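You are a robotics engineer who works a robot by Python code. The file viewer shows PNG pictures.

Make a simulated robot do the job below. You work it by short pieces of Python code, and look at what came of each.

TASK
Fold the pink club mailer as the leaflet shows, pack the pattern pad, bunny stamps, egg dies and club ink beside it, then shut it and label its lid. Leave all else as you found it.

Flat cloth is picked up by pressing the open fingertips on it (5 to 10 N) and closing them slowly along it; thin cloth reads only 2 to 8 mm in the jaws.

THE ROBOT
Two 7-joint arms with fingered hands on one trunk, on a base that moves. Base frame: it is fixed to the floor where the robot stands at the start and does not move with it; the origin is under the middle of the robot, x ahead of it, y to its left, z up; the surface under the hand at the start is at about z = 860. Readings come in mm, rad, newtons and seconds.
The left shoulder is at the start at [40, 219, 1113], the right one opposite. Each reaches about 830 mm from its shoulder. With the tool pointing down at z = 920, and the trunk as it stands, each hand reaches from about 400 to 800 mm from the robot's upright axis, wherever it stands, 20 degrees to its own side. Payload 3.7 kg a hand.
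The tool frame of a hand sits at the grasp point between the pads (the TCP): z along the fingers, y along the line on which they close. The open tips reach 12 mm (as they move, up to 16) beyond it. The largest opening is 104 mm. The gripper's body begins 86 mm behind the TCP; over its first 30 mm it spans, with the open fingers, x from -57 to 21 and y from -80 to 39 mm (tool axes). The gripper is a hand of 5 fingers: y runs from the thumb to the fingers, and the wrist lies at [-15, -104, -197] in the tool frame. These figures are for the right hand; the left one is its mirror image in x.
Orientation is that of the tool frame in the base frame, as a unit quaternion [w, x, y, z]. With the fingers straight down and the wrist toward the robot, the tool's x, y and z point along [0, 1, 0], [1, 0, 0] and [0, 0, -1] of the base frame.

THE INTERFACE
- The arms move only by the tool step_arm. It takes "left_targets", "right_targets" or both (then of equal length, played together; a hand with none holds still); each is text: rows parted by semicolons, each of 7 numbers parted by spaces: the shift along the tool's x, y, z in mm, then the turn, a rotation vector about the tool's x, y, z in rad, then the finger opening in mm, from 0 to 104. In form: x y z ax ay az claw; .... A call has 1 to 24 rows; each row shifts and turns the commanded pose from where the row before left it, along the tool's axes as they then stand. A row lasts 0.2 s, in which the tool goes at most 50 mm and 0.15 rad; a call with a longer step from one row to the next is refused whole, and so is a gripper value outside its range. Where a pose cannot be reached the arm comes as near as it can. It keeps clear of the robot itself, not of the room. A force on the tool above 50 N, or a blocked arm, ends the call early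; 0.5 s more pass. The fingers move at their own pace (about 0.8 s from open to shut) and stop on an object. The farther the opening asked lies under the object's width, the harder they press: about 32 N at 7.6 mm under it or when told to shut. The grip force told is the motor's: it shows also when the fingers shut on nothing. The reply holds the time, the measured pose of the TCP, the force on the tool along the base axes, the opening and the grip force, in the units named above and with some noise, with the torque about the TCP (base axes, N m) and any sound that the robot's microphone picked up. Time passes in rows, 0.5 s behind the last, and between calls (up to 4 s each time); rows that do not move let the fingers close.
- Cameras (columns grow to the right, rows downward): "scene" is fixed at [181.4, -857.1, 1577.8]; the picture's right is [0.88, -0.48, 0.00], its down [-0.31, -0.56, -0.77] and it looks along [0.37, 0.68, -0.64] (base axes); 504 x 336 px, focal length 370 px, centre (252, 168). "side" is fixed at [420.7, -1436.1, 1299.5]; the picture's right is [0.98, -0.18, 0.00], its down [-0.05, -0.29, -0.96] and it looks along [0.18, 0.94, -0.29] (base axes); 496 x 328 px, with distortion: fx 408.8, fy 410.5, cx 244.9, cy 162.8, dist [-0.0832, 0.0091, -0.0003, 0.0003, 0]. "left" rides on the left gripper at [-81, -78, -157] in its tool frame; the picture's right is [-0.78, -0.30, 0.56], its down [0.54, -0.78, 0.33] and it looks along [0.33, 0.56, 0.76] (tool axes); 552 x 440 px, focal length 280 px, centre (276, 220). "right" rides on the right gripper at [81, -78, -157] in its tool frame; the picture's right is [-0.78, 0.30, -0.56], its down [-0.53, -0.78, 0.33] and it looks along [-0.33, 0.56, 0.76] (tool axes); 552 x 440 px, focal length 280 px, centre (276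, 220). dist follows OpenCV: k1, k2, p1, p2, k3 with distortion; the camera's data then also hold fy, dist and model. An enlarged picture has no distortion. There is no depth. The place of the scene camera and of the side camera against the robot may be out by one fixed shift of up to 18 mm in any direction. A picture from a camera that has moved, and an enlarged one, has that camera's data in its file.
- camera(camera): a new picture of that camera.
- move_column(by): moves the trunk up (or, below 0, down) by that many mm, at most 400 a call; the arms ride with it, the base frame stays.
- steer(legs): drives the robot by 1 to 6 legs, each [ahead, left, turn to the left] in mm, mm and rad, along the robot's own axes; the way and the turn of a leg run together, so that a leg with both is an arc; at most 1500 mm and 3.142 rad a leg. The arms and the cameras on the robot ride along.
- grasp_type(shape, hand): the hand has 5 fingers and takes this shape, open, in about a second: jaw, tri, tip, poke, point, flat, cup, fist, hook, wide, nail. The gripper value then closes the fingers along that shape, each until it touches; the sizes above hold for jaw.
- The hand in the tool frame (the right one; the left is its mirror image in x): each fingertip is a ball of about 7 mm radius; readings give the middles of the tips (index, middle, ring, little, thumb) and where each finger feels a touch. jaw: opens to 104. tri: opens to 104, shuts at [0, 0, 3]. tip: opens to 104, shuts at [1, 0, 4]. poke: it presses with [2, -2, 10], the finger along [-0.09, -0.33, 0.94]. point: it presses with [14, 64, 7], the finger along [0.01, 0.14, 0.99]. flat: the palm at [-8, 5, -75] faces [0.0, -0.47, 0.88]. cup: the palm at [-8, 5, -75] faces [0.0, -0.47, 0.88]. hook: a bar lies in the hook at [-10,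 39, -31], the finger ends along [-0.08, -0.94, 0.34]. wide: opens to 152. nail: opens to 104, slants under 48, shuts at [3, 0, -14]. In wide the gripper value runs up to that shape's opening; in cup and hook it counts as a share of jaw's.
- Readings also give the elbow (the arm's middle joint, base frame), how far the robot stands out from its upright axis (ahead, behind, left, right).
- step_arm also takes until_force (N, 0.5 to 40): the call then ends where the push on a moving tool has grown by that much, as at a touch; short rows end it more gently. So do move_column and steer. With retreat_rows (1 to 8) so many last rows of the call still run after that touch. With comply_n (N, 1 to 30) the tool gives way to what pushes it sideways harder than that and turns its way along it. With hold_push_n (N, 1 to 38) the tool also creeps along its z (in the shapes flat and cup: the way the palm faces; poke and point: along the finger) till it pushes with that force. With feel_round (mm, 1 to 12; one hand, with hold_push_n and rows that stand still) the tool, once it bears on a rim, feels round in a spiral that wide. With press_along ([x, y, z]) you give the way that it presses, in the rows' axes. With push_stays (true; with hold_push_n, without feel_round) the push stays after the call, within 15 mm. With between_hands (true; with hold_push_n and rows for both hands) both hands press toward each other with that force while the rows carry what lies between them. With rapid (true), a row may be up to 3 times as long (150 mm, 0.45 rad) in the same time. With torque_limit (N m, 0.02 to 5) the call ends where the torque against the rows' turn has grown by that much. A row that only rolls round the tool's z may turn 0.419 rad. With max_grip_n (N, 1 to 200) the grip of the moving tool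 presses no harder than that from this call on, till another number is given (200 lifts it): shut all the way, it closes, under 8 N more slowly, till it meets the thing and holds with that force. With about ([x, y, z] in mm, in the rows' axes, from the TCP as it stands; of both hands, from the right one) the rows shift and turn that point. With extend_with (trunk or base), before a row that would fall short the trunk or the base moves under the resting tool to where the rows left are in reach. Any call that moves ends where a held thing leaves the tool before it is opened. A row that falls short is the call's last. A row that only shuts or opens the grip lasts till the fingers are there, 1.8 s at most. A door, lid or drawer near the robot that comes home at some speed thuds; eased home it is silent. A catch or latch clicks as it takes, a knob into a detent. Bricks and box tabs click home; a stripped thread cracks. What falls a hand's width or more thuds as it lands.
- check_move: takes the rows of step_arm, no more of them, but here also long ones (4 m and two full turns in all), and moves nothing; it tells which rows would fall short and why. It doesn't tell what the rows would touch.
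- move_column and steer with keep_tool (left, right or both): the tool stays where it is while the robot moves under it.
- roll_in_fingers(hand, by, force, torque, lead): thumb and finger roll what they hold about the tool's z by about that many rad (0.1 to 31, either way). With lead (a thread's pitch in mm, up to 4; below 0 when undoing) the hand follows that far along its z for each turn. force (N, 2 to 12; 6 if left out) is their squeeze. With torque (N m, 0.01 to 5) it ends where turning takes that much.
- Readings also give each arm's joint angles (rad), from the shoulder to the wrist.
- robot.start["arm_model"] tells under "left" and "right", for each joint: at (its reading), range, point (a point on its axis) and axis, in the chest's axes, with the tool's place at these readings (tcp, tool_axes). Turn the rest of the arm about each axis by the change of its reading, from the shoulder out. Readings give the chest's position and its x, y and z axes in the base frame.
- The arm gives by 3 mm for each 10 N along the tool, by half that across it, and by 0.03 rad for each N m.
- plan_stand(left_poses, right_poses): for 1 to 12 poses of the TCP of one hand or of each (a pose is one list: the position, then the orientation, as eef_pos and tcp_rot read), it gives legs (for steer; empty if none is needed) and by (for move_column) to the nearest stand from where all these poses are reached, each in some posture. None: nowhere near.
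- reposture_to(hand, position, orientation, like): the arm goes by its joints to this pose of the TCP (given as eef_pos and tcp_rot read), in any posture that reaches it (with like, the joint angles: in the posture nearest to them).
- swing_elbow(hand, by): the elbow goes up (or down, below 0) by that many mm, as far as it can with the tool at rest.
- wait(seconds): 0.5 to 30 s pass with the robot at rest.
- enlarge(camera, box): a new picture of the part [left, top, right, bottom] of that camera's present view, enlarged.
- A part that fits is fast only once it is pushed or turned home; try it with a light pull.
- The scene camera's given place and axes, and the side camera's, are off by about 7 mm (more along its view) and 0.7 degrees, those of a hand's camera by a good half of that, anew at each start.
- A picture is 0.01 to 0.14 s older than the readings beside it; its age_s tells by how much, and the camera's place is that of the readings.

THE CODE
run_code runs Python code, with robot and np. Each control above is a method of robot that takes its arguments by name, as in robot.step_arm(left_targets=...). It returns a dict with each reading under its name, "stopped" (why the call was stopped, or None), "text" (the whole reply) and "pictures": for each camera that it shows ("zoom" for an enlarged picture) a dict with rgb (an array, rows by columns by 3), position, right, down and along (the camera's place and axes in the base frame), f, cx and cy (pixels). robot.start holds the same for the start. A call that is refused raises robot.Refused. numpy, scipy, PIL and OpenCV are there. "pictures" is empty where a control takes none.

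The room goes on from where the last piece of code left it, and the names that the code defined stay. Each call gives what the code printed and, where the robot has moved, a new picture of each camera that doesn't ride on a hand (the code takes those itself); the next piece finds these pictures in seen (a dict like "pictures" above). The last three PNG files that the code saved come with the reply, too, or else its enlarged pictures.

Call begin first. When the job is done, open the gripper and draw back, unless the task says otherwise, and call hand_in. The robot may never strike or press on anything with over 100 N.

Request:
begin()

```text
The code runs in /workdir/runs/start0.
t: 0.0
left_eef_pos: [545.7, 178.5, 970.5]
left_tcp_rot: [-0.001, 0.707, 0.707, -0.001]
left_contact_force: [0.3, 0.5, 1.3]
left_moment: [-0.02, 0.0, 0.01]
left_gripper_width: 103.6
left_grasp_force: 0.1
left_shape: jaw
left_fingertips: [[-6.6, 58.0, 3.1], [11.0, 59.4, 3.8], [27.8, 60.2, 0.4], [42.6, 57.0, -18.9], [0.2, -59.4, 1.8]]
left_joint angles: [1.347, 0.738, -1.086, 1.831, 0.944, -1.567, 0.937]
left_elbow: [283.2, 422.5, 1065.9]
right_eef_pos: [541.3, -271.3, 1001.3]
right_tcp_rot: [-0.001, 0.707, 0.707, -0.001]
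right_contact_force: [0.1, -0.2, -0.2]
right_moment: [-0.03, -0.03, -0.01]
right_gripper_width: 103.3
right_grasp_force: 0.0
right_shape: jaw
right_fingertips: [[5.1, 58.2, 3.0], [-11.3, 58.9, 3.9], [-27.4, 58.8, 0.7], [-42.9, 56.8, -19.7], [-0.1, -58.9, 2.3]]
right_joint angles: [1.164, 0.84, -0.698, 1.805, -2.183, 1.669, -2.506]
right_elbow: [249.2, -447.0, 1039.3]
trunk travel left (down, up): [-350.0, 121.0]
robot x, y, heading: [-2.1, -1.3, 0.002]
stands out: [622.0, 373.0, 495.0, 527.0]
chest position: [2.0, 1.2, 1112.4]
chest axes: [[1.0, 0.0, -0.0023], [0.0, 1.0, 0.0003], [0.0023, -0.0003, 1.0]]
at 0 s; pictures: scene, side
```

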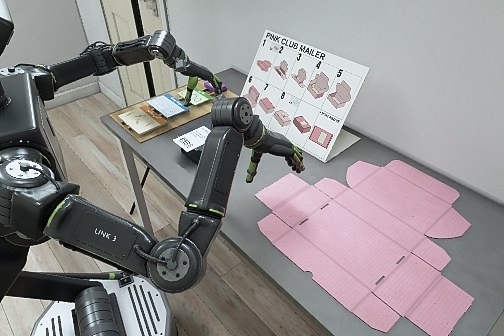

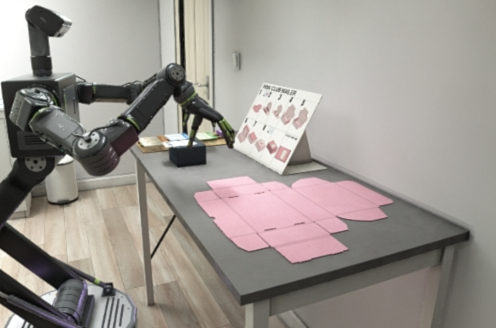

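```python
from PIL import Image
import cv2, json
def save(p,name,scale=1):
    im=Image.fromarray(np.array(p['rgb']).astype('uint8'))
    if scale!=1: im=im.resize((int(im.width*scale),int(im.height*scale)),Image.LANCZOS)
    im.save(name)
r=robot.enlarge(camera='scene',box=[235,20,375,170]); save(r['pictures']['zoom'],'a.png'); print(r['text'])
print({k:v for k,v in r['pictures']['zoom'].items() if k!='rgb'}, r['pictures']['zoom']['rgb'].shape)
r=robot.camera(camera='left'); save(r['pictures']['left'],'b.png',2)
r=robot.camera(camera='right'); save(r['pictures']['right'],'c.png',2)
print(robot.start.keys()); print(robot.start['arm_model'])
```

```text
2.24 times; it has an f, cx and cy of its own
{'position': array([ 181.4, -857.1, 1577.8]), 'right': array([ 0.8786, -0.4775,  0.    ]), 'down': array([-0.3052, -0.5615, -0.7692]), 'along': array([ 0.3673,  0.6758, -0.6391]), 'f': 827.9, 'cx': 133.3, 'cy': 331.5, 'age_s': 0.098} (336, 504, 3)
dict_keys(['stopped', 'text', 't', 'left_eef_pos', 'left_tcp_rot', 'left_contact_force', 'left_moment', 'left_gripper_width', 'left_grasp_force', 'left_shape', 'left_fingertips', 'left_joint angles', 'left_elbow', 'right_eef_pos', 'right_tcp_rot', 'right_contact_force', 'right_moment', 'right_gripper_width', 'right_grasp_force', 'right_shape', 'right_fingertips', 'right_joint angles', 'right_elbow', 'trunk travel left (down, up)', 'robot x, y, heading', 'stands out', 'chest position', 'chest axes', 'pictures', 'arm_model'])
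{'left': {'at': [1.34792, 0.73827, -1.08525, 1.83155, 0.94492, -1.56765, 0.93637], 'range': [[-1.15192, 2.96706], [-0.40143, 2.56563], [-2.56563, 2.56563], [0.03491, 2.51327], [-2.86234, 2.86234], [-2.00713, 2.00713], [-3.00197, 3.00197]], 'point': [[37.5, 151.0, 0.6], [37.5, 219.5, 0.6], [106.1, 283.5, -14.8], [280.0, 419.9, -44.3], [341.9, 354.0, -12.4], [436.2, 193.7, 58.5], [469.5, 193.7, 14.7]], 'axis': [[0.0, -1.0, 0.0003], [0.2189, 0.0003, 0.9758], [-0.7217, -0.6729, 0.1621], [0.1129, -0.3455, -0.9316], [-0.4738, 0.8054, -0.3561], [-0.6417, -0.5927, -0.4867], [-0.6046, 0.0004, 0.7965]], 'slides': [False, False, False, False, False, False, False], 'tcp': [541.4, 178.6, -138.4], 'tool_axes': [[0.0002, 1.0, -0.0004], [1.0, -0.0002, 0.0035], [0.0035, -0.0004, -1.0]]}, 'right': {'at': [1.16448, 0.8402, -0.69848, 1.80502, -2.18358, 1.66906, -2.50682], 'range': [[-1.15192, 2.96706], [-0.40143, 2.56563], [-2.56563, 2.56563], [0.03491, 2.51327], [-2.86234, 2.86234], [-2.00713, 2.00713], [-3.00197, 3.00197]], 'point': [[37.5, -150.3, 0.7], [37.5, -218.8, 0.7], [95.8, -289.7, -24.2], [246.9, -446.5, -72.1], [316.5, -403.7, -22.1], [431.7, -286.1, 89.9], [465.0, -286.1, 46.1]], 'axis': [[0.0, -1.0, 0.0003], [-0.3932, -0.0003, -0.9195], [0.6135, -0.7449, -0.2621], [-0.2716, -0.5107, 0.8157], [0.5788, 0.5905, 0.5624], [-0.4728, 0.805, -0.3585], [0.6044, 0.0001, -0.7967]], 'slides': [False, False, False, False, False, False, False], 'tcp': [536.8, -271.1, -107.0], 'tool_axes': [[-0.0004, 1.0, -0.0001], [1.0, 0.0004, 0.0033], [0.0033, -0.0001, -1.0]]}}
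at 0 s; pictures: a.png, b.png, c.png
```

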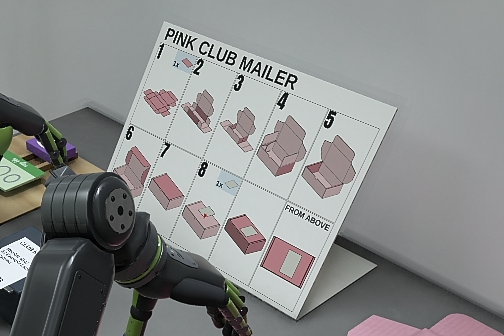

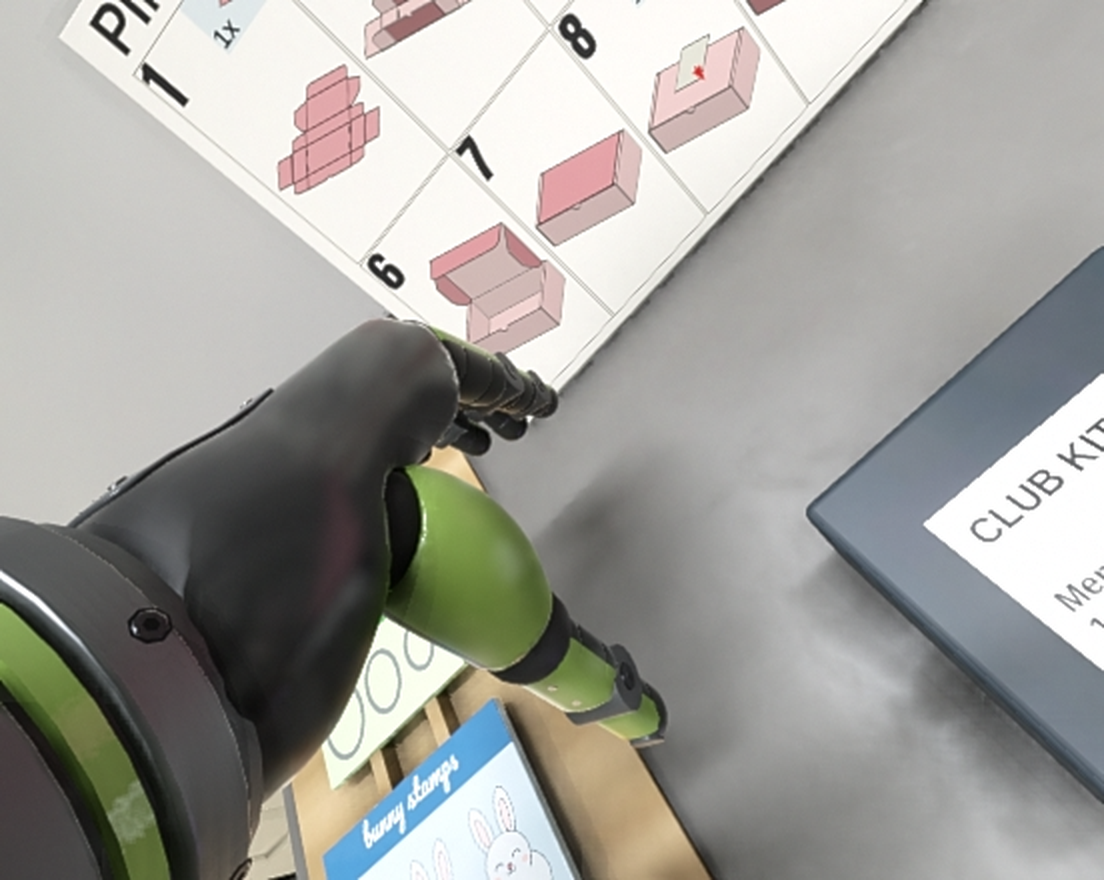

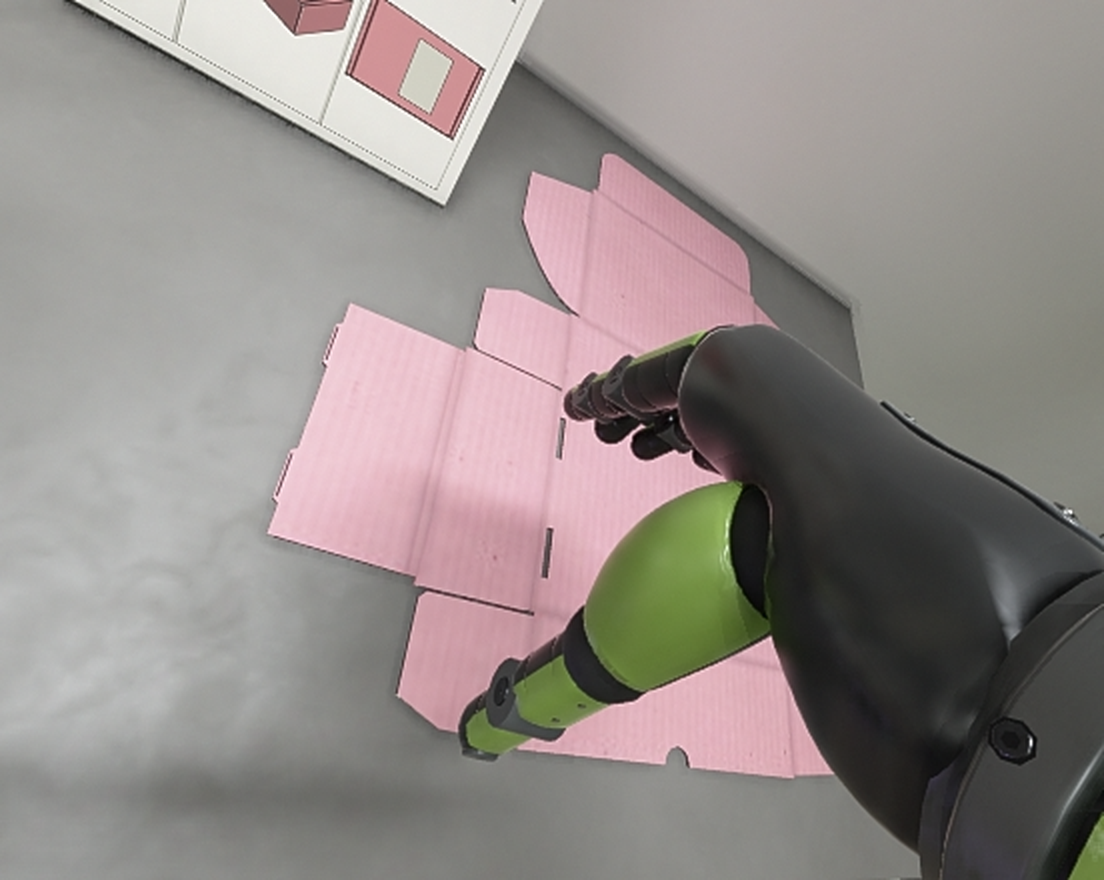

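```python
def zoom(cam,box,name,scale=2):
    r=robot.enlarge(camera=cam,box=box); p=r['pictures']['zoom']; save(p,name,scale); return p
zoom('scene',[245,35,329,91],'a.png')
zoom('scene',[290,55,374,111],'b.png')
zoom('scene',[262,92,346,158],'c.png')
```

```text
at 0 s; pictures: a.png, b.png, c.png
```

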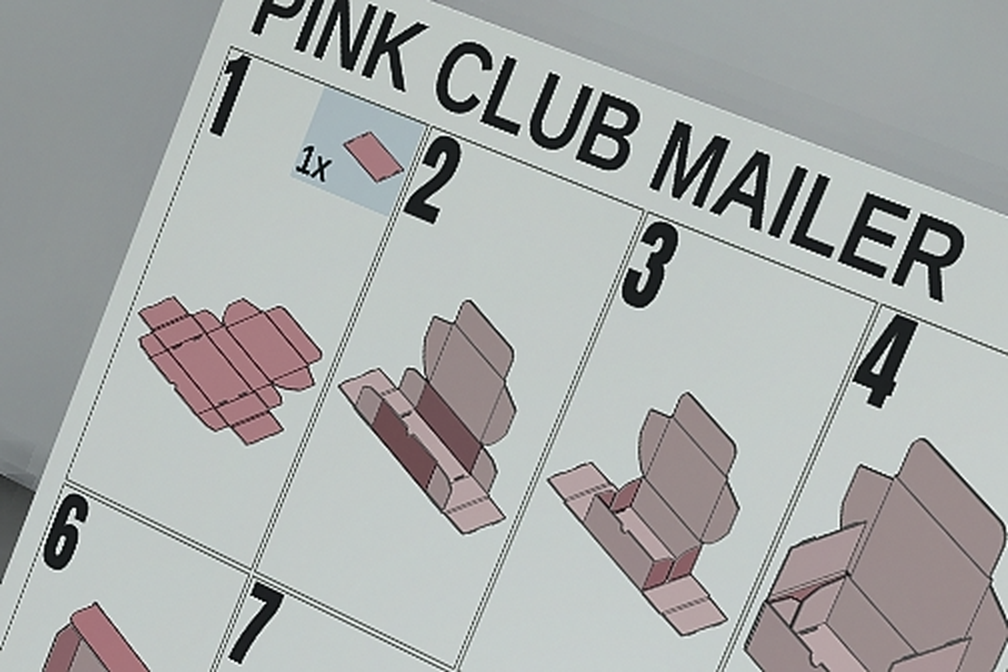

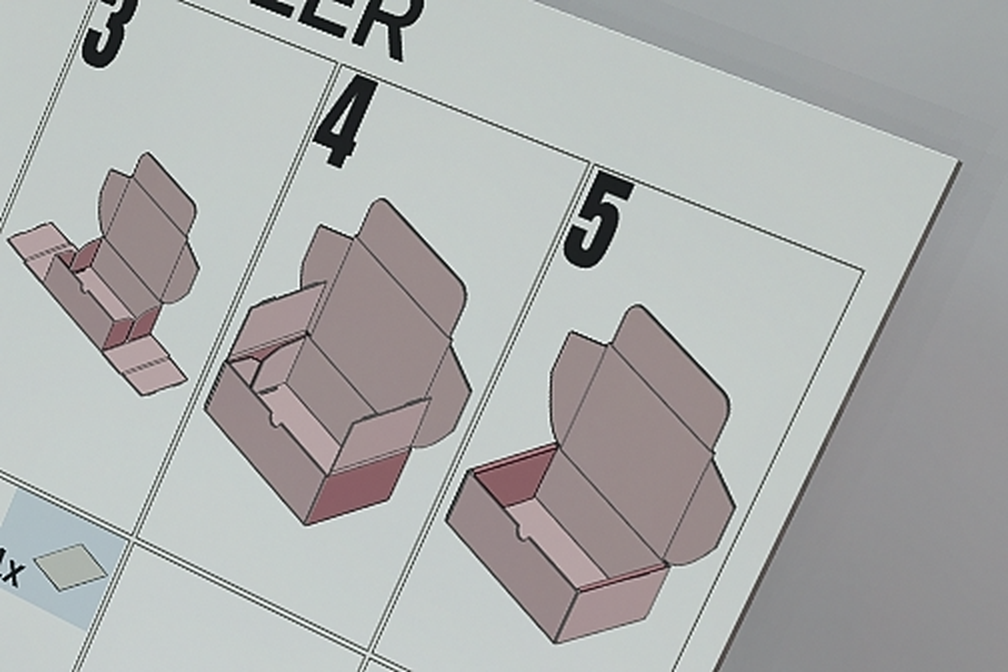

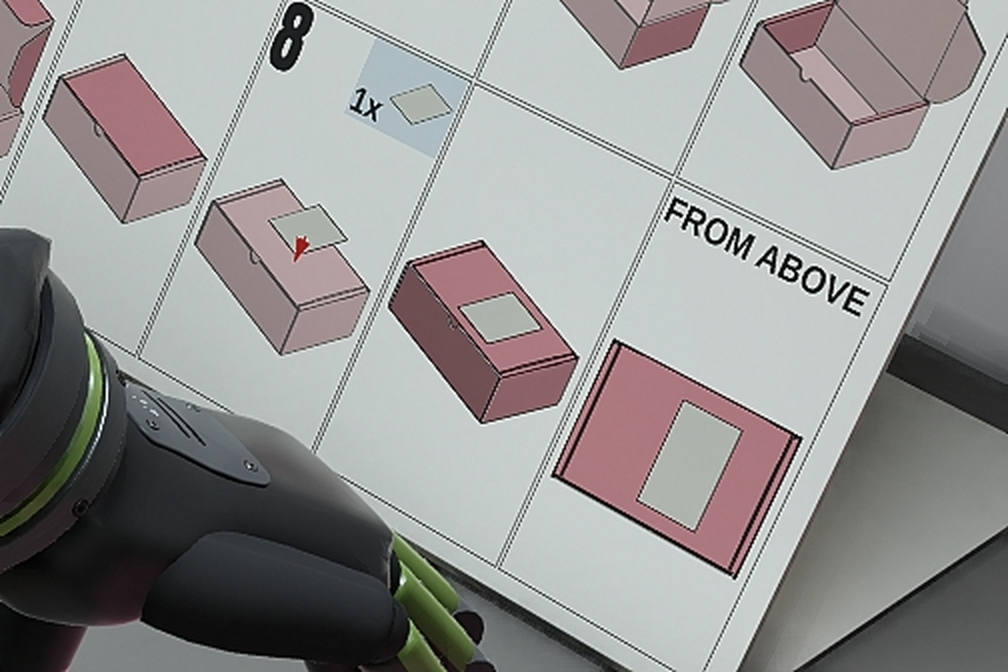

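```python
zoom('scene',[110,70,245,170],'a.png')
zoom('scene',[245,140,485,336],'b.png')
zoom('side',[125,110,245,190],'c.png')
```

```text
at 0 s; pictures: a.png, b.png, c.png
```

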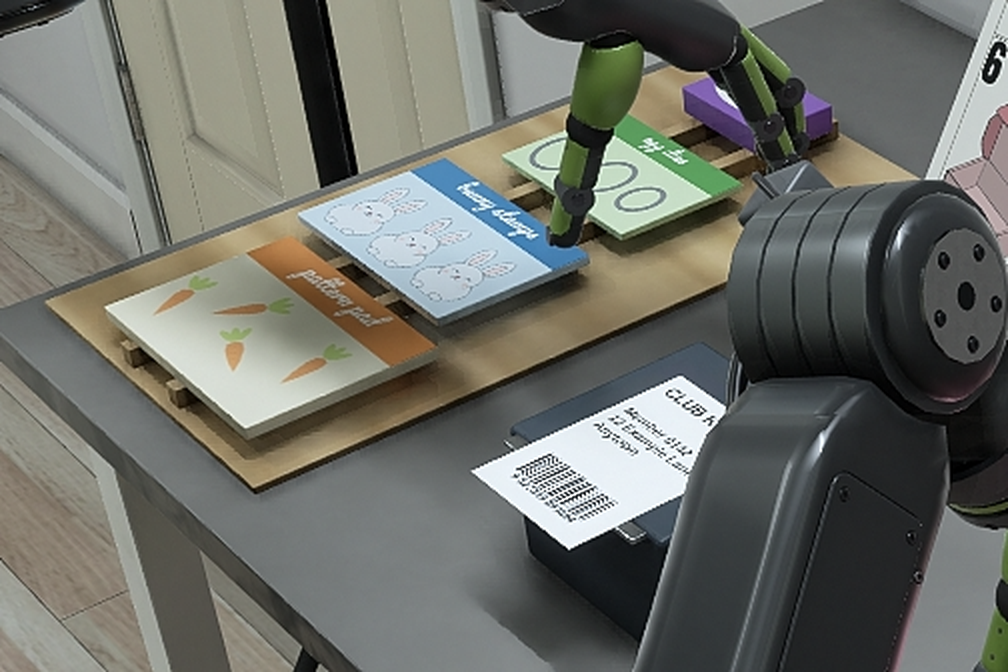

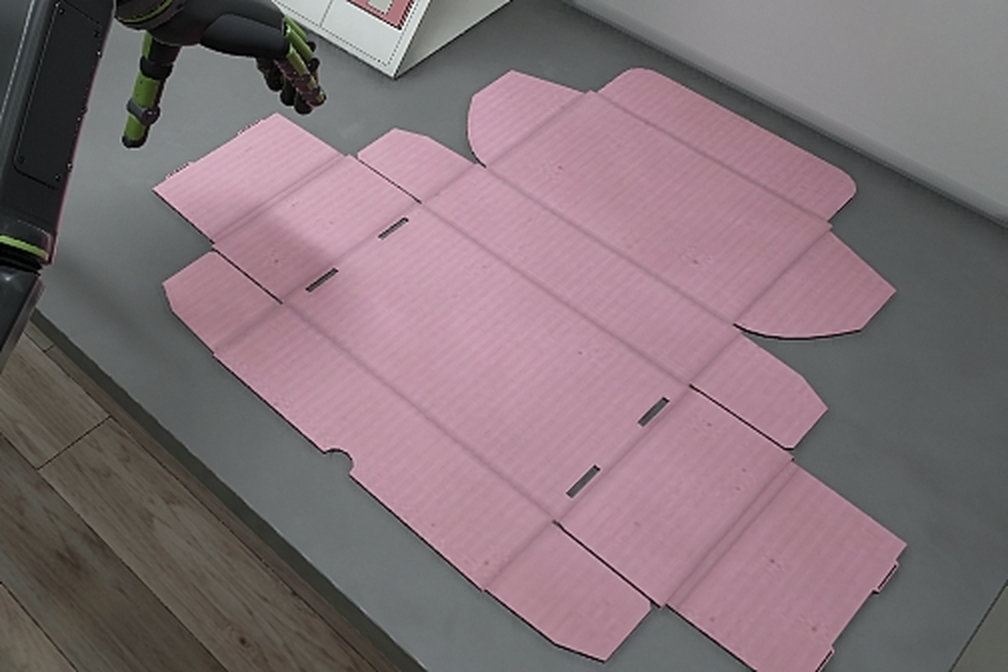

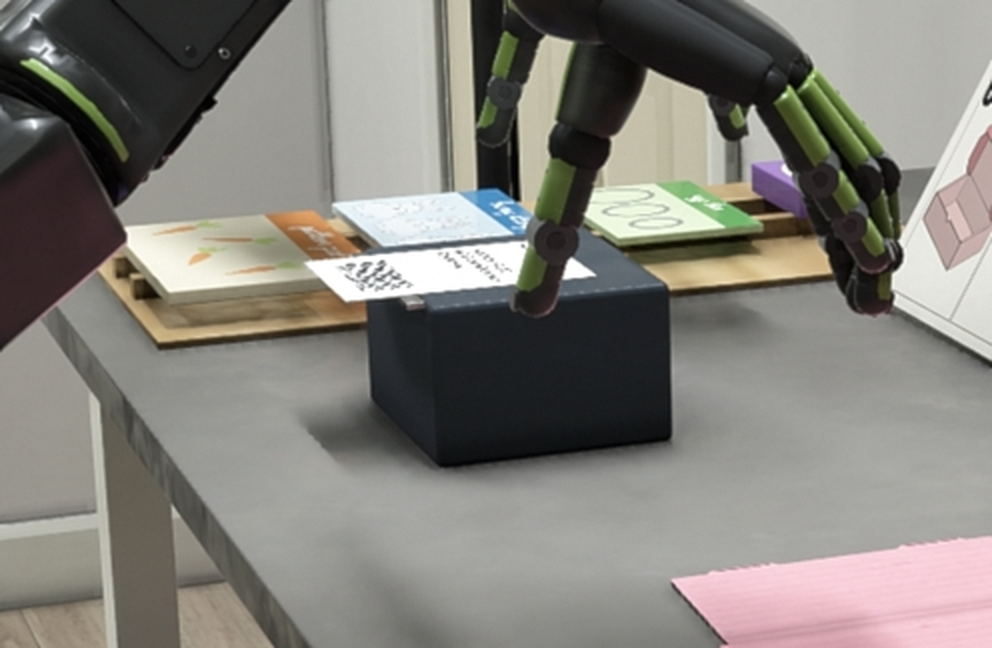

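```python
import time
from scipy.spatial.transform import Rotation as Rot
from PIL import ImageDraw
def proj(p,X):
    X=np.asarray(X,float); d=X-np.array(p['position'])
    z=d@np.array(p['along']); x=d@np.array(p['right'])/z; y=d@np.array(p['down'])/z
    fy=p.get('fy',p['f'])
    if p.get('dist') is not None:
        k1,k2,p1,p2,k3=p['dist']; r2=x*x+y*y; s=1+k1*r2+k2*r2*r2+k3*r2**3
        x,y=x*s+2*p1*x*y+p2*(r2+2*x*x), y*s+p1*(r2+2*y*y)+2*p2*x*y
    return np.stack([p['cx']+p['f']*x,p['cy']+fy*y],-1)
def ray(p,u,v):
    d=np.array(p['along'])+np.array(p['right'])*(u-p['cx'])/p['f']+np.array(p['down'])*(v-p['cy'])/p.get('fy',p['f'])
    return np.array(p['position'],float),d/np.linalg.norm(d)
def onz(p,u,v,z):
    o,d=ray(p,u,v); return o+d*(z-o[2])/d[2]
def tri(rays):
    A=np.zeros((3,3));b=np.zeros(3)
    for o,d in rays:
        M=np.eye(3)-np.outer(d,d);A+=M;b+=M@o
    X=np.linalg.solve(A,b)
    return X,[round(float(np.linalg.norm(np.cross(X-o,d))),1) for o,d in rays]
def topview(p,z,xr,yr,s=1.5,name=None,grid=50):
    # up = +x, left = +y
    xs=np.arange(xr[1],xr[0],-1/s); ys=np.arange(yr[1],yr[0],-1/s)
    Y,X=np.meshgrid(ys,xs); P=np.stack([X,Y,np.full_like(X,z)],-1)
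    uv=proj(p,P).astype('float32')
    im=cv2.remap(np.array(p['rgb']).astype('uint8'),uv[...,0]-0.5,uv[...,1]-0.5,cv2.INTER_CUBIC)
    im=Image.fromarray(im); d=ImageDraw.Draw(im,'RGBA')
    if grid:
        for x in range(int(np.ceil(xr[0]/grid))*grid,int(xr[1]),grid):
            v=(xr[1]-x)*s; d.line([0,v,im.width,v],fill=(255,255,0,70)); d.text((2,v),str(x),fill=(255,255,0,255))
        for y in range(int(np.ceil(yr[0]/grid))*grid,int(yr[1]),grid):
            u=(yr[1]-y)*s; d.line([u,0,u,im.height],fill=(255,255,0,70)); d.text((u+2,2),str(y),fill=(255,255,0,255))
    if name: im.save(name)
    return im
p=robot.enlarge(camera='scene',box=[235,140,500,336])['pictures']['zoom']
topview(p,862,(350,1000),(-900,-150),1.5,'a.png')
p=robot.camera(camera='right')['pictures']['right']
topview(p,862,(350,1000),(-900,-150),1.5,'b.png')
p=robot.camera(camera='scene')['pictures']['scene']
topview(p,860,(250,1100),(-1000,600),0.8,'c.png',100)
```

```text
at 0 s; pictures: a.png, b.png, c.png
```

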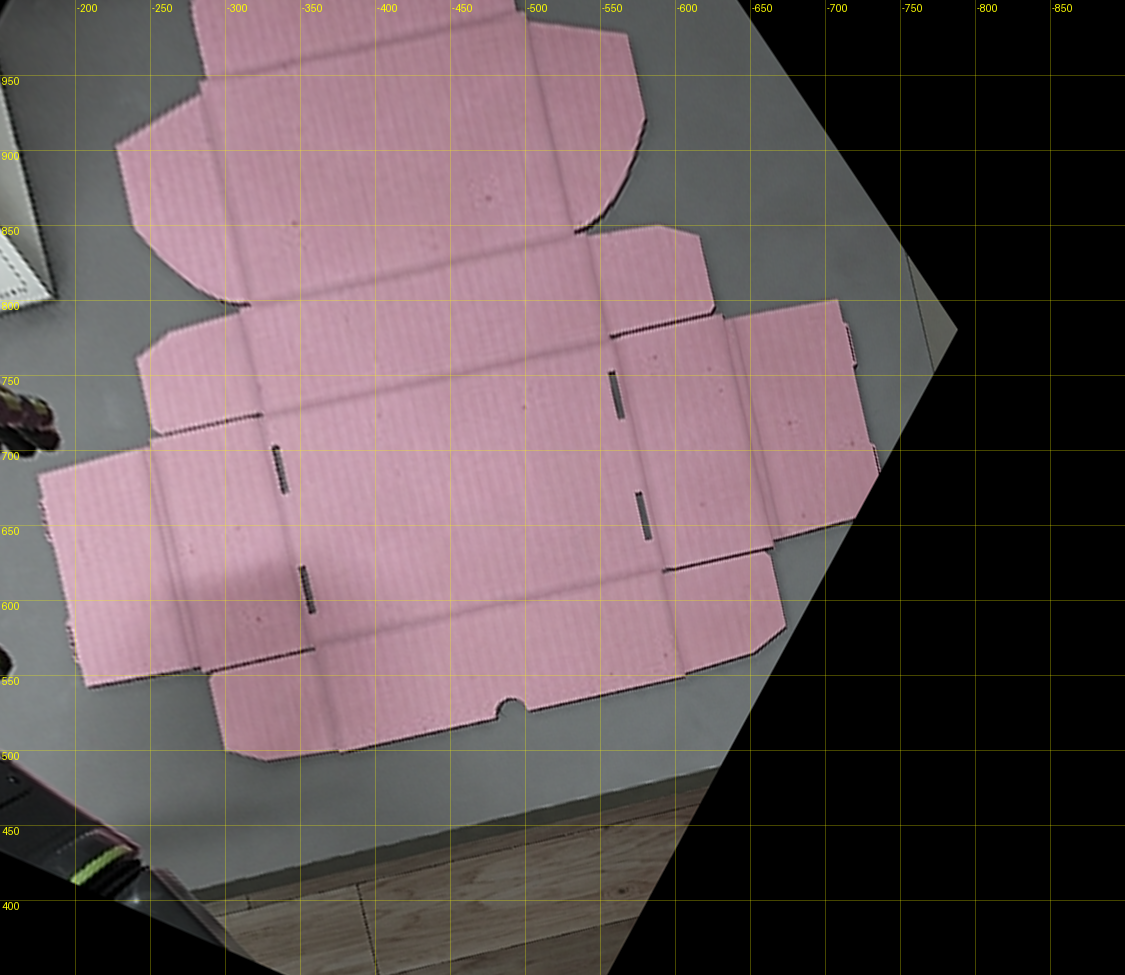

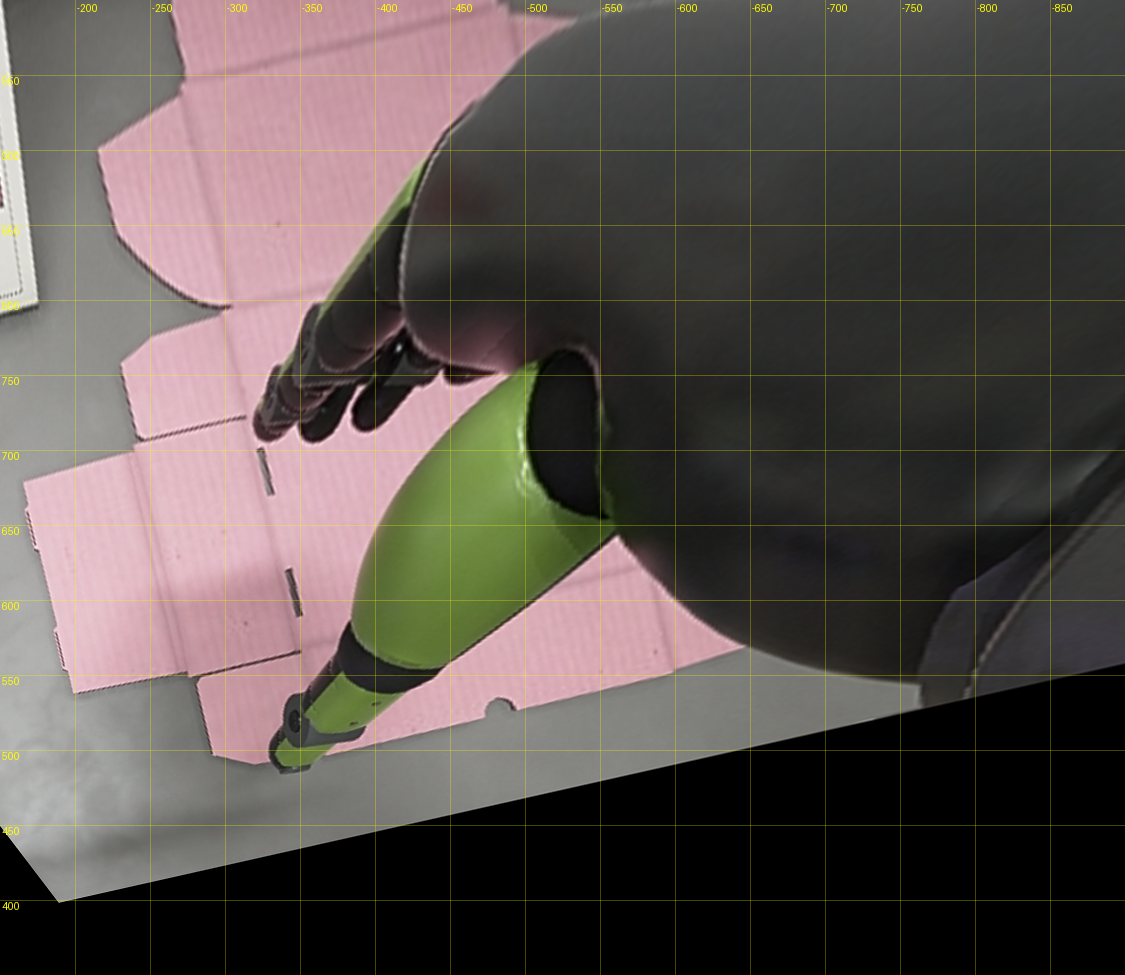

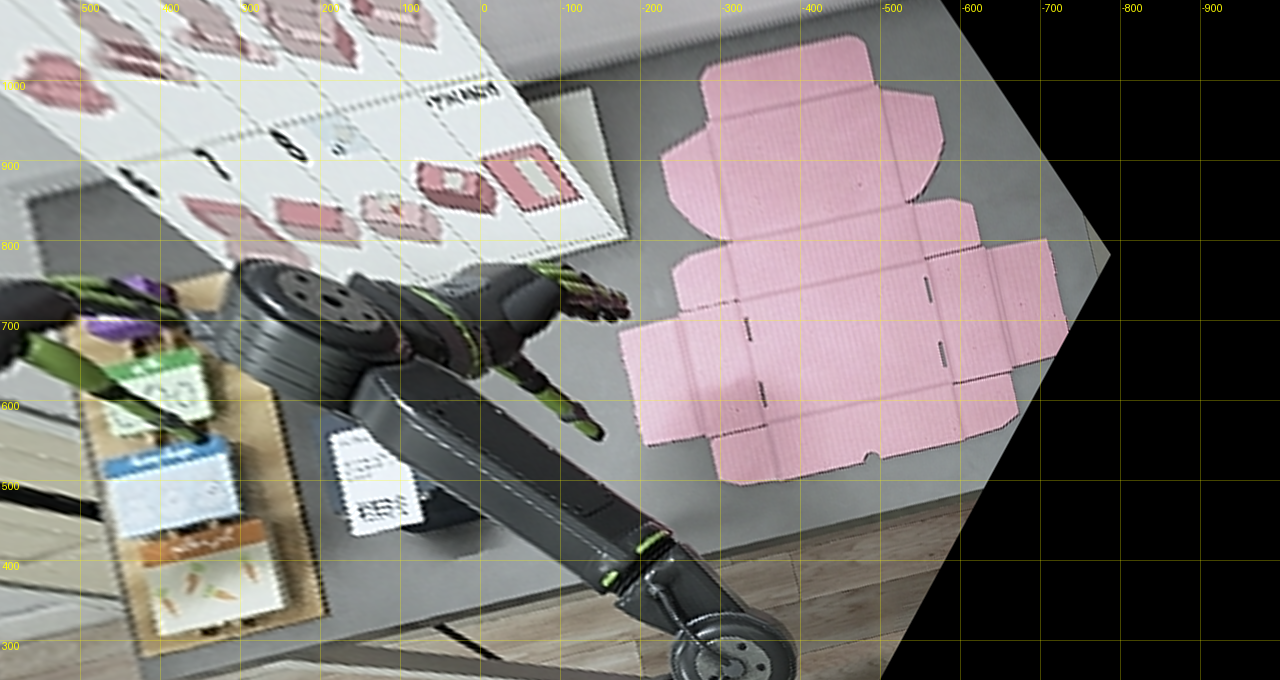

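```python
from scipy.spatial.transform import Slerp
np.set_printoptions(precision=1,suppress=True,linewidth=160)
S=dict(robot.start)
CMD={}; OPEN={'left':104.,'right':104.}
def q2R(q): return Rot.from_quat([q[1],q[2],q[3],q[0]]).as_matrix()
def R2q(R):
    q=Rot.from_matrix(R).as_quat(); return [float(q[3]),float(q[0]),float(q[1]),float(q[2])]
def meas(h): return np.array(S[h+'_eef_pos'],float),q2R(S[h+'_tcp_rot'])
def sync(h=None):
    for k in ([h] if h else ['left','right']): CMD[k]=meas(k)
def upd(r):
    global LAST
    LAST=r
    for k,v in r.items():
        if k!='pictures': S[k]=v
    return r
sync()
def Rz(a): return Rot.from_rotvec([0,0,np.radians(a)]).as_matrix()
def Ry(a): return Rot.from_rotvec([0,np.radians(a),0]).as_matrix()
def Rx(a): return Rot.from_rotvec([np.radians(a),0,0]).as_matrix()
DOWN=np.array([[0,1,0],[1,0,0],[0,0,-1.]]).T
def interp(p0,R0,p1,R1,n):
    rv=Rot.from_matrix(R0.T@R1).as_rotvec()
    return [(p0+(p1-p0)*(i/n),R0@Rot.from_rotvec(rv*i/n).as_matrix()) for i in range(1,n+1)]
def nsteps(p0,R0,p1,R1,ds,da):
    return max(1,int(np.ceil(np.linalg.norm(p1-p0)/ds)),int(np.ceil(np.linalg.norm(Rot.from_matrix(R0.T@R1).as_rotvec())/da)))
def torows(p,R,path):
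    rows=[]
    for (p1,R1,o) in path:
        d=R.T@(p1-p); a=Rot.from_matrix(R.T@R1).as_rotvec()
        rows.append('%.3f %.3f %.3f %.5f %.5f %.5f %.1f'%(*d,*a,o)); p,R=p1,R1
    return '; '.join(rows)
def runpaths(paths,**kw):
    # paths: {hand:[(p,R,open)]} world frame, equal length
    n=len(next(iter(paths.values()))); r=None
    for i in range(0,n,24):
        args={h+'_targets':torows(*CMD[h],pp[i:i+24]) for h,pp in paths.items()}
        r=upd(robot.step_arm(**args,**kw))
        for h,pp in paths.items():
            e=pp[i:i+24][-1]; CMD[h]=(e[0].copy(),e[1].copy()); OPEN[h]=e[2]
        if r['stopped']:
            print('STOPPED:',r['stopped'])
            for h in paths: sync(h)
            return r
    return r
def gow(left=None,right=None,ds=35,da=0.12,hold=0,**kw):
    T={h:t for h,t in (('left',left),('right',right)) if t is not None}
    n=max(nsteps(*CMD[h],np.array(t[0],float),t[1],ds,da) for h,t in T.items())
    paths={}
    for h,t in T.items():
        o=t[2] if len(t)>2 else OPEN[h]
        pp=[(p,R,o) for p,R in interp(*CMD[h],np.array(t[0],float),t[1],n)]
        paths[h]=pp+[pp[-1]]*hold
    return runpaths(paths,**kw)
pl,Rl=CMD['left'];pr,Rr=CMD['right']
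r=gow(left=([520,200,1070],DOWN),right=([520,-240,1070],DOWN))
print(r['text'])
r=upd(robot.steer(legs=[[0,0,0.2217],[0,-590,0]])); sync(); print(r['text'])
```

```text
t: 1.7
left_eef_pos: [519.9, 201.3, 1071.8]
left_tcp_rot: [-0.001, 0.707, 0.707, -0.001]
left_contact_force: [-0.4, -1.0, -0.2]
left_moment: [0.0, 0.01, 0.0]
left_gripper_width: 103.6
left_grasp_force: 0.1
left_shape: jaw
left_fingertips: [[-6.6, 58.0, 3.1], [11.0, 59.4, 3.8], [27.8, 60.2, 0.4], [42.6, 57.0, -18.9], [0.2, -59.4, 1.8]]
left_joint angles: [1.524, 0.759, -0.972, 1.829, 1.117, -1.758, 0.876]
left_elbow: [281.7, 423.3, 1116.6]
right_eef_pos: [518.2, -239.8, 1071.8]
right_tcp_rot: [-0.001, 0.707, 0.707, -0.001]
right_contact_force: [-0.3, -0.3, 0.2]
right_moment: [0.0, -0.03, -0.01]
right_gripper_width: 103.3
right_grasp_force: 0.0
right_shape: jaw
right_fingertips: [[5.1, 58.2, 3.0], [-11.3, 58.9, 3.9], [-27.4, 58.8, 0.7], [-42.9, 56.8, -19.7], [-0.1, -58.9, 2.3]]
right_joint angles: [1.398, 0.799, -0.789, 1.826, -2.068, 1.806, -2.396]
right_elbow: [269.8, -435.0, 1088.5]
left joints allow a turn about the tool's z of: [2.269, -2.269]
right joints allow a turn about the tool's z of: [2.269, -0.524]
trunk travel left (down, up): [-350.0, 121.0]
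robot x, y, heading: [-2.1, -1.3, 0.002]
stands out: [596.0, 372.0, 503.0, 516.0]
chest position: [2.3, -0.8, 1115.7]
chest axes: [[1.0, 0.0, -0.0022], [0.0, 1.0, 0.0001], [0.0022, -0.0001, 1.0]]
t: 6.1
left_eef_pos: [590.1, -262.4, 1071.1]
left_tcp_rot: [-0.001, 0.626, 0.78, -0.001]
left_contact_force: [-0.1, -1.3, -0.8]
left_moment: [-0.02, -0.01, -0.01]
left_gripper_width: 103.6
left_grasp_force: 0.1
left_shape: jaw
left_fingertips: [[-6.6, 58.0, 3.1], [11.0, 59.4, 3.8], [27.8, 60.2, 0.4], [42.6, 57.0, -18.9], [0.2, -59.4, 1.8]]
left_joint angles: [1.522, 0.759, -0.972, 1.833, 1.117, -1.759, 0.878]
left_elbow: [310.1, -94.9, 1115.8]
right_eef_pos: [687.4, -689.6, 1071.1]
right_tcp_rot: [-0.001, 0.625, 0.781, -0.001]
right_contact_force: [0.3, 0.2, 0.1]
right_moment: [0.02, 0.03, 0.0]
right_gripper_width: 103.3
right_grasp_force: 0.0
right_shape: jaw
right_fingertips: [[5.1, 58.2, 3.0], [-11.3, 58.9, 3.9], [-27.4, 58.8, 0.7], [-42.9, 56.8, -19.7], [-0.1, -58.9, 2.3]]
right_joint angles: [1.4, 0.798, -0.791, 1.824, -2.068, 1.806, -2.396]
right_elbow: [485.5, -940.0, 1090.7]
trunk travel left (down, up): [-352.0, 119.0]
robot x, y, heading: [127.8, -570.2, 0.222]
stands out: [596.0, 372.0, 504.0, 515.0]
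chest position: [129.5, -569.2, 1114.6]
chest axes: [[0.976, 0.2179, -0.0022], [-0.2179, 0.976, -0.0008], [0.002, 0.0013, 1.0]]
at 6 s; pictures: scene, side
```

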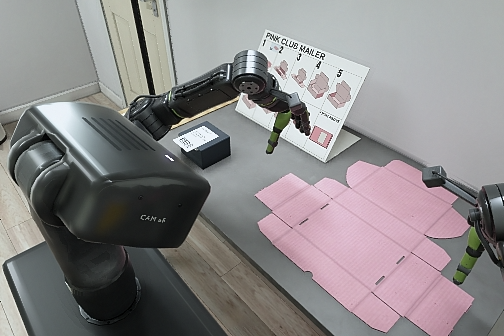

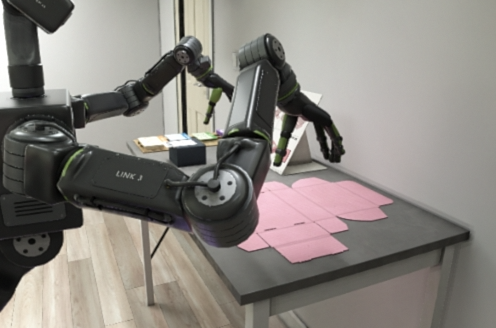

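```python
def cam(c):
    r=robot.camera(camera=c); return r['pictures'][c]
pL=cam('left'); pR=cam('right'); save(pL,'a.png',2); save(pR,'b.png',2)
print({k:v for k,v in pL.items() if k!='rgb'})
for h,p in(('left',pL),('right',pR)):
    P,R=meas(h); print(R.T@(p['position']-P), np.round(R.T@p['right'],3).tolist(),np.round(R.T@p['down'],3).tolist(),np.round(R.T@p['along'],3).tolist())
zoom('scene',[165,110,245,175],'c.png')
```

```text
{'position': array([ 532.7, -359.8, 1228.9]), 'right': array([-0.1, -0.8, -0.6]), 'down': array([-0.9,  0.4, -0.3]), 'along': array([ 0.5,  0.4, -0.8]), 'f': 279.9, 'cx': 276.0, 'cy': 220.0, 'age_s': 0.037}
[ -82.6  -77.6 -157.6] [-0.777, -0.293, 0.557] [0.532, -0.778, 0.334] [0.335, 0.556, 0.761]
[  80.8  -78.  -157.6] [-0.776, 0.296, -0.557] [-0.534, -0.778, 0.331] [-0.335, 0.555, 0.761]
at 6 s; pictures: a.png, b.png, c.png
```

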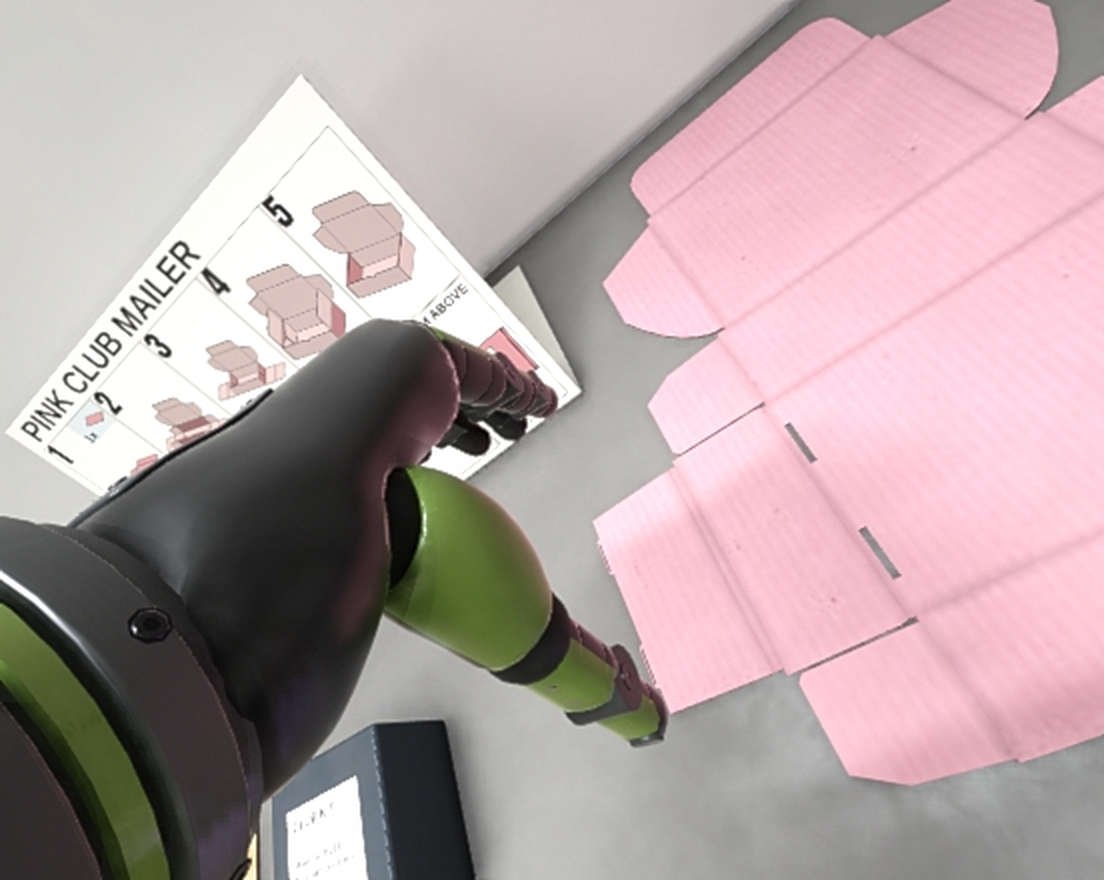

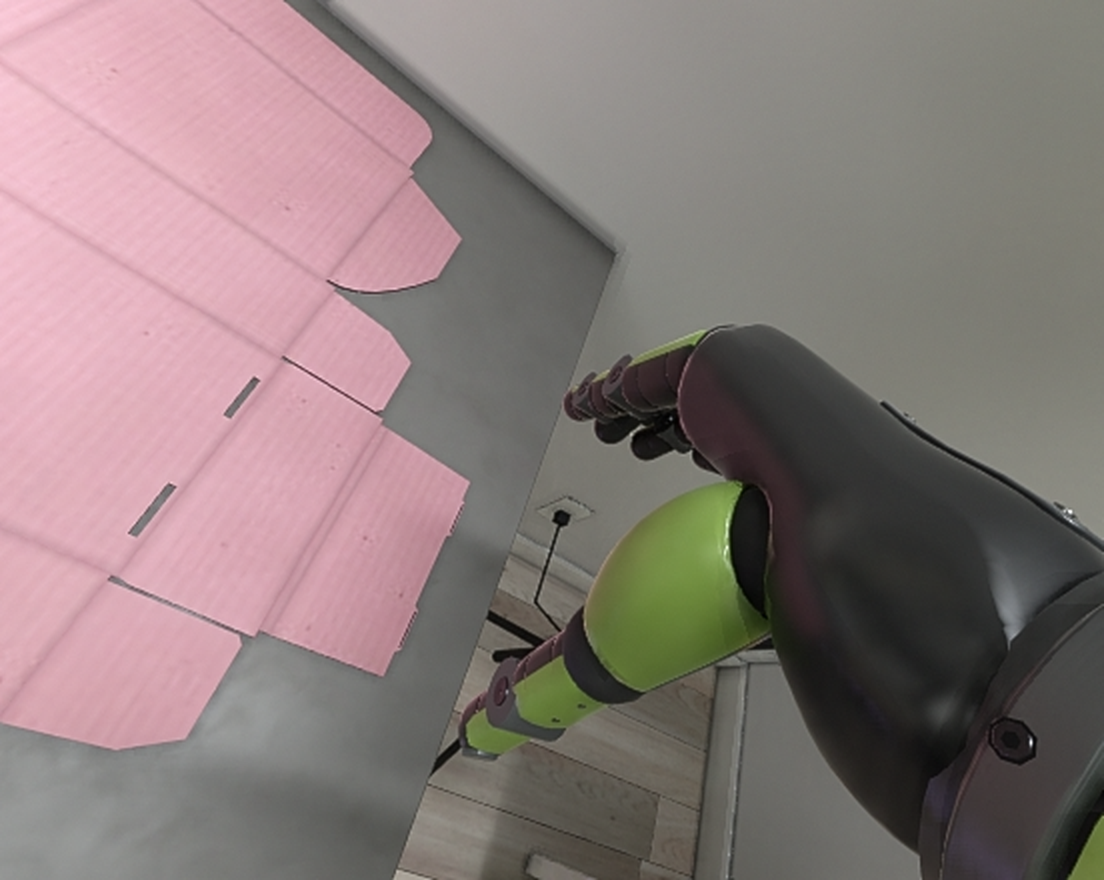

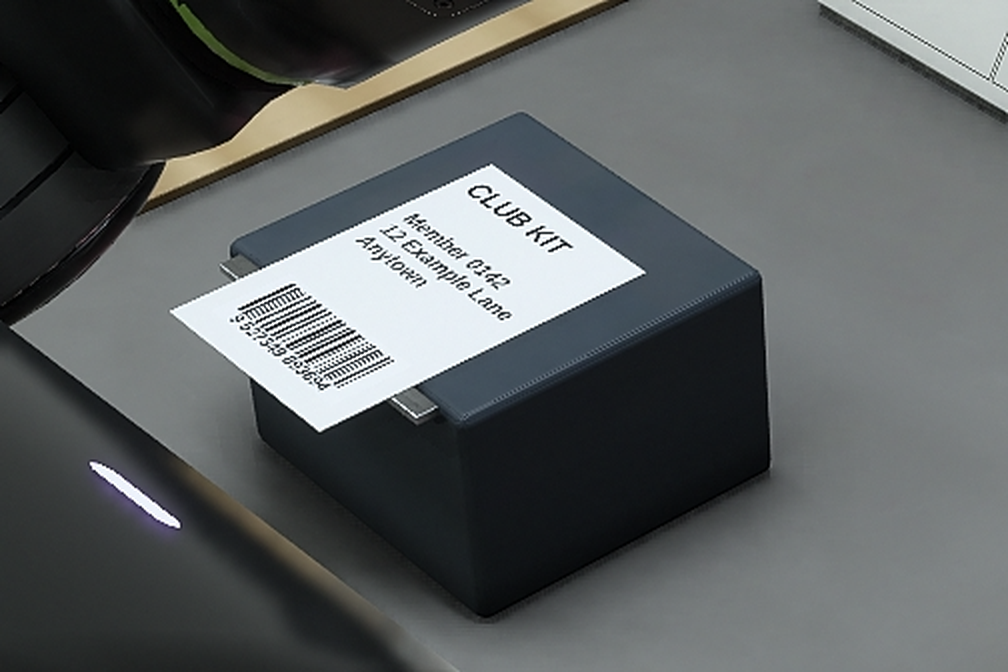

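```python
BOX={'c':np.array([671.,-457.,0]),'th':12.6}
def B2W(P):
    P=np.asarray(P,float); return P@Rz(BOX['th']).T+BOX['c']+np.array([0,0,ZT])
def W2B(P):
    P=np.asarray(P,float); return (P-BOX['c']-np.array([0,0,ZT]))@Rz(BOX['th'])
ZT=860.
def topB(p,z,xr,yr,s=2,name=None,grid=50):
    xs=np.arange(xr[1],xr[0],-1/s); ys=np.arange(yr[1],yr[0],-1/s)
    Y,X=np.meshgrid(ys,xs); P=B2W(np.stack([X,Y,np.full_like(X,z)],-1))
    uv=proj(p,P).astype('float32')
    im=cv2.remap(np.array(p['rgb']).astype('uint8'),uv[...,0]-0.5,uv[...,1]-0.5,cv2.INTER_CUBIC)
    im=Image.fromarray(im); d=ImageDraw.Draw(im,'RGBA')
    if grid:
        for x in range(int(np.ceil(xr[0]/grid))*grid,int(xr[1]),grid):
            v=(xr[1]-x)*s; d.line([0,v,im.width,v],fill=(255,255,0,60)); d.text((2,v),str(x),fill=(255,255,0,255))
        for y in range(int(np.ceil(yr[0]/grid))*grid,int(yr[1]),grid):
            u=(yr[1]-y)*s; d.line([u,0,u,im.height],fill=(255,255,0,60)); d.text((u+2,2),str(y),fill=(255,255,0,255))
    if name: im.save(name)
    return im
pS0=robot.enlarge(camera='scene',box=[235,150,500,336])['pictures']['zoom']
topB(pS0,2,(-180,400),(-300,300),2,'a.png')
topB(pL,2,(-180,400),(-300,300),2,'b.png')
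topB(pR,2,(-180,400),(-300,300),2,'c.png')
```

```text
at 6 s; pictures: a.png, b.png, c.png
```

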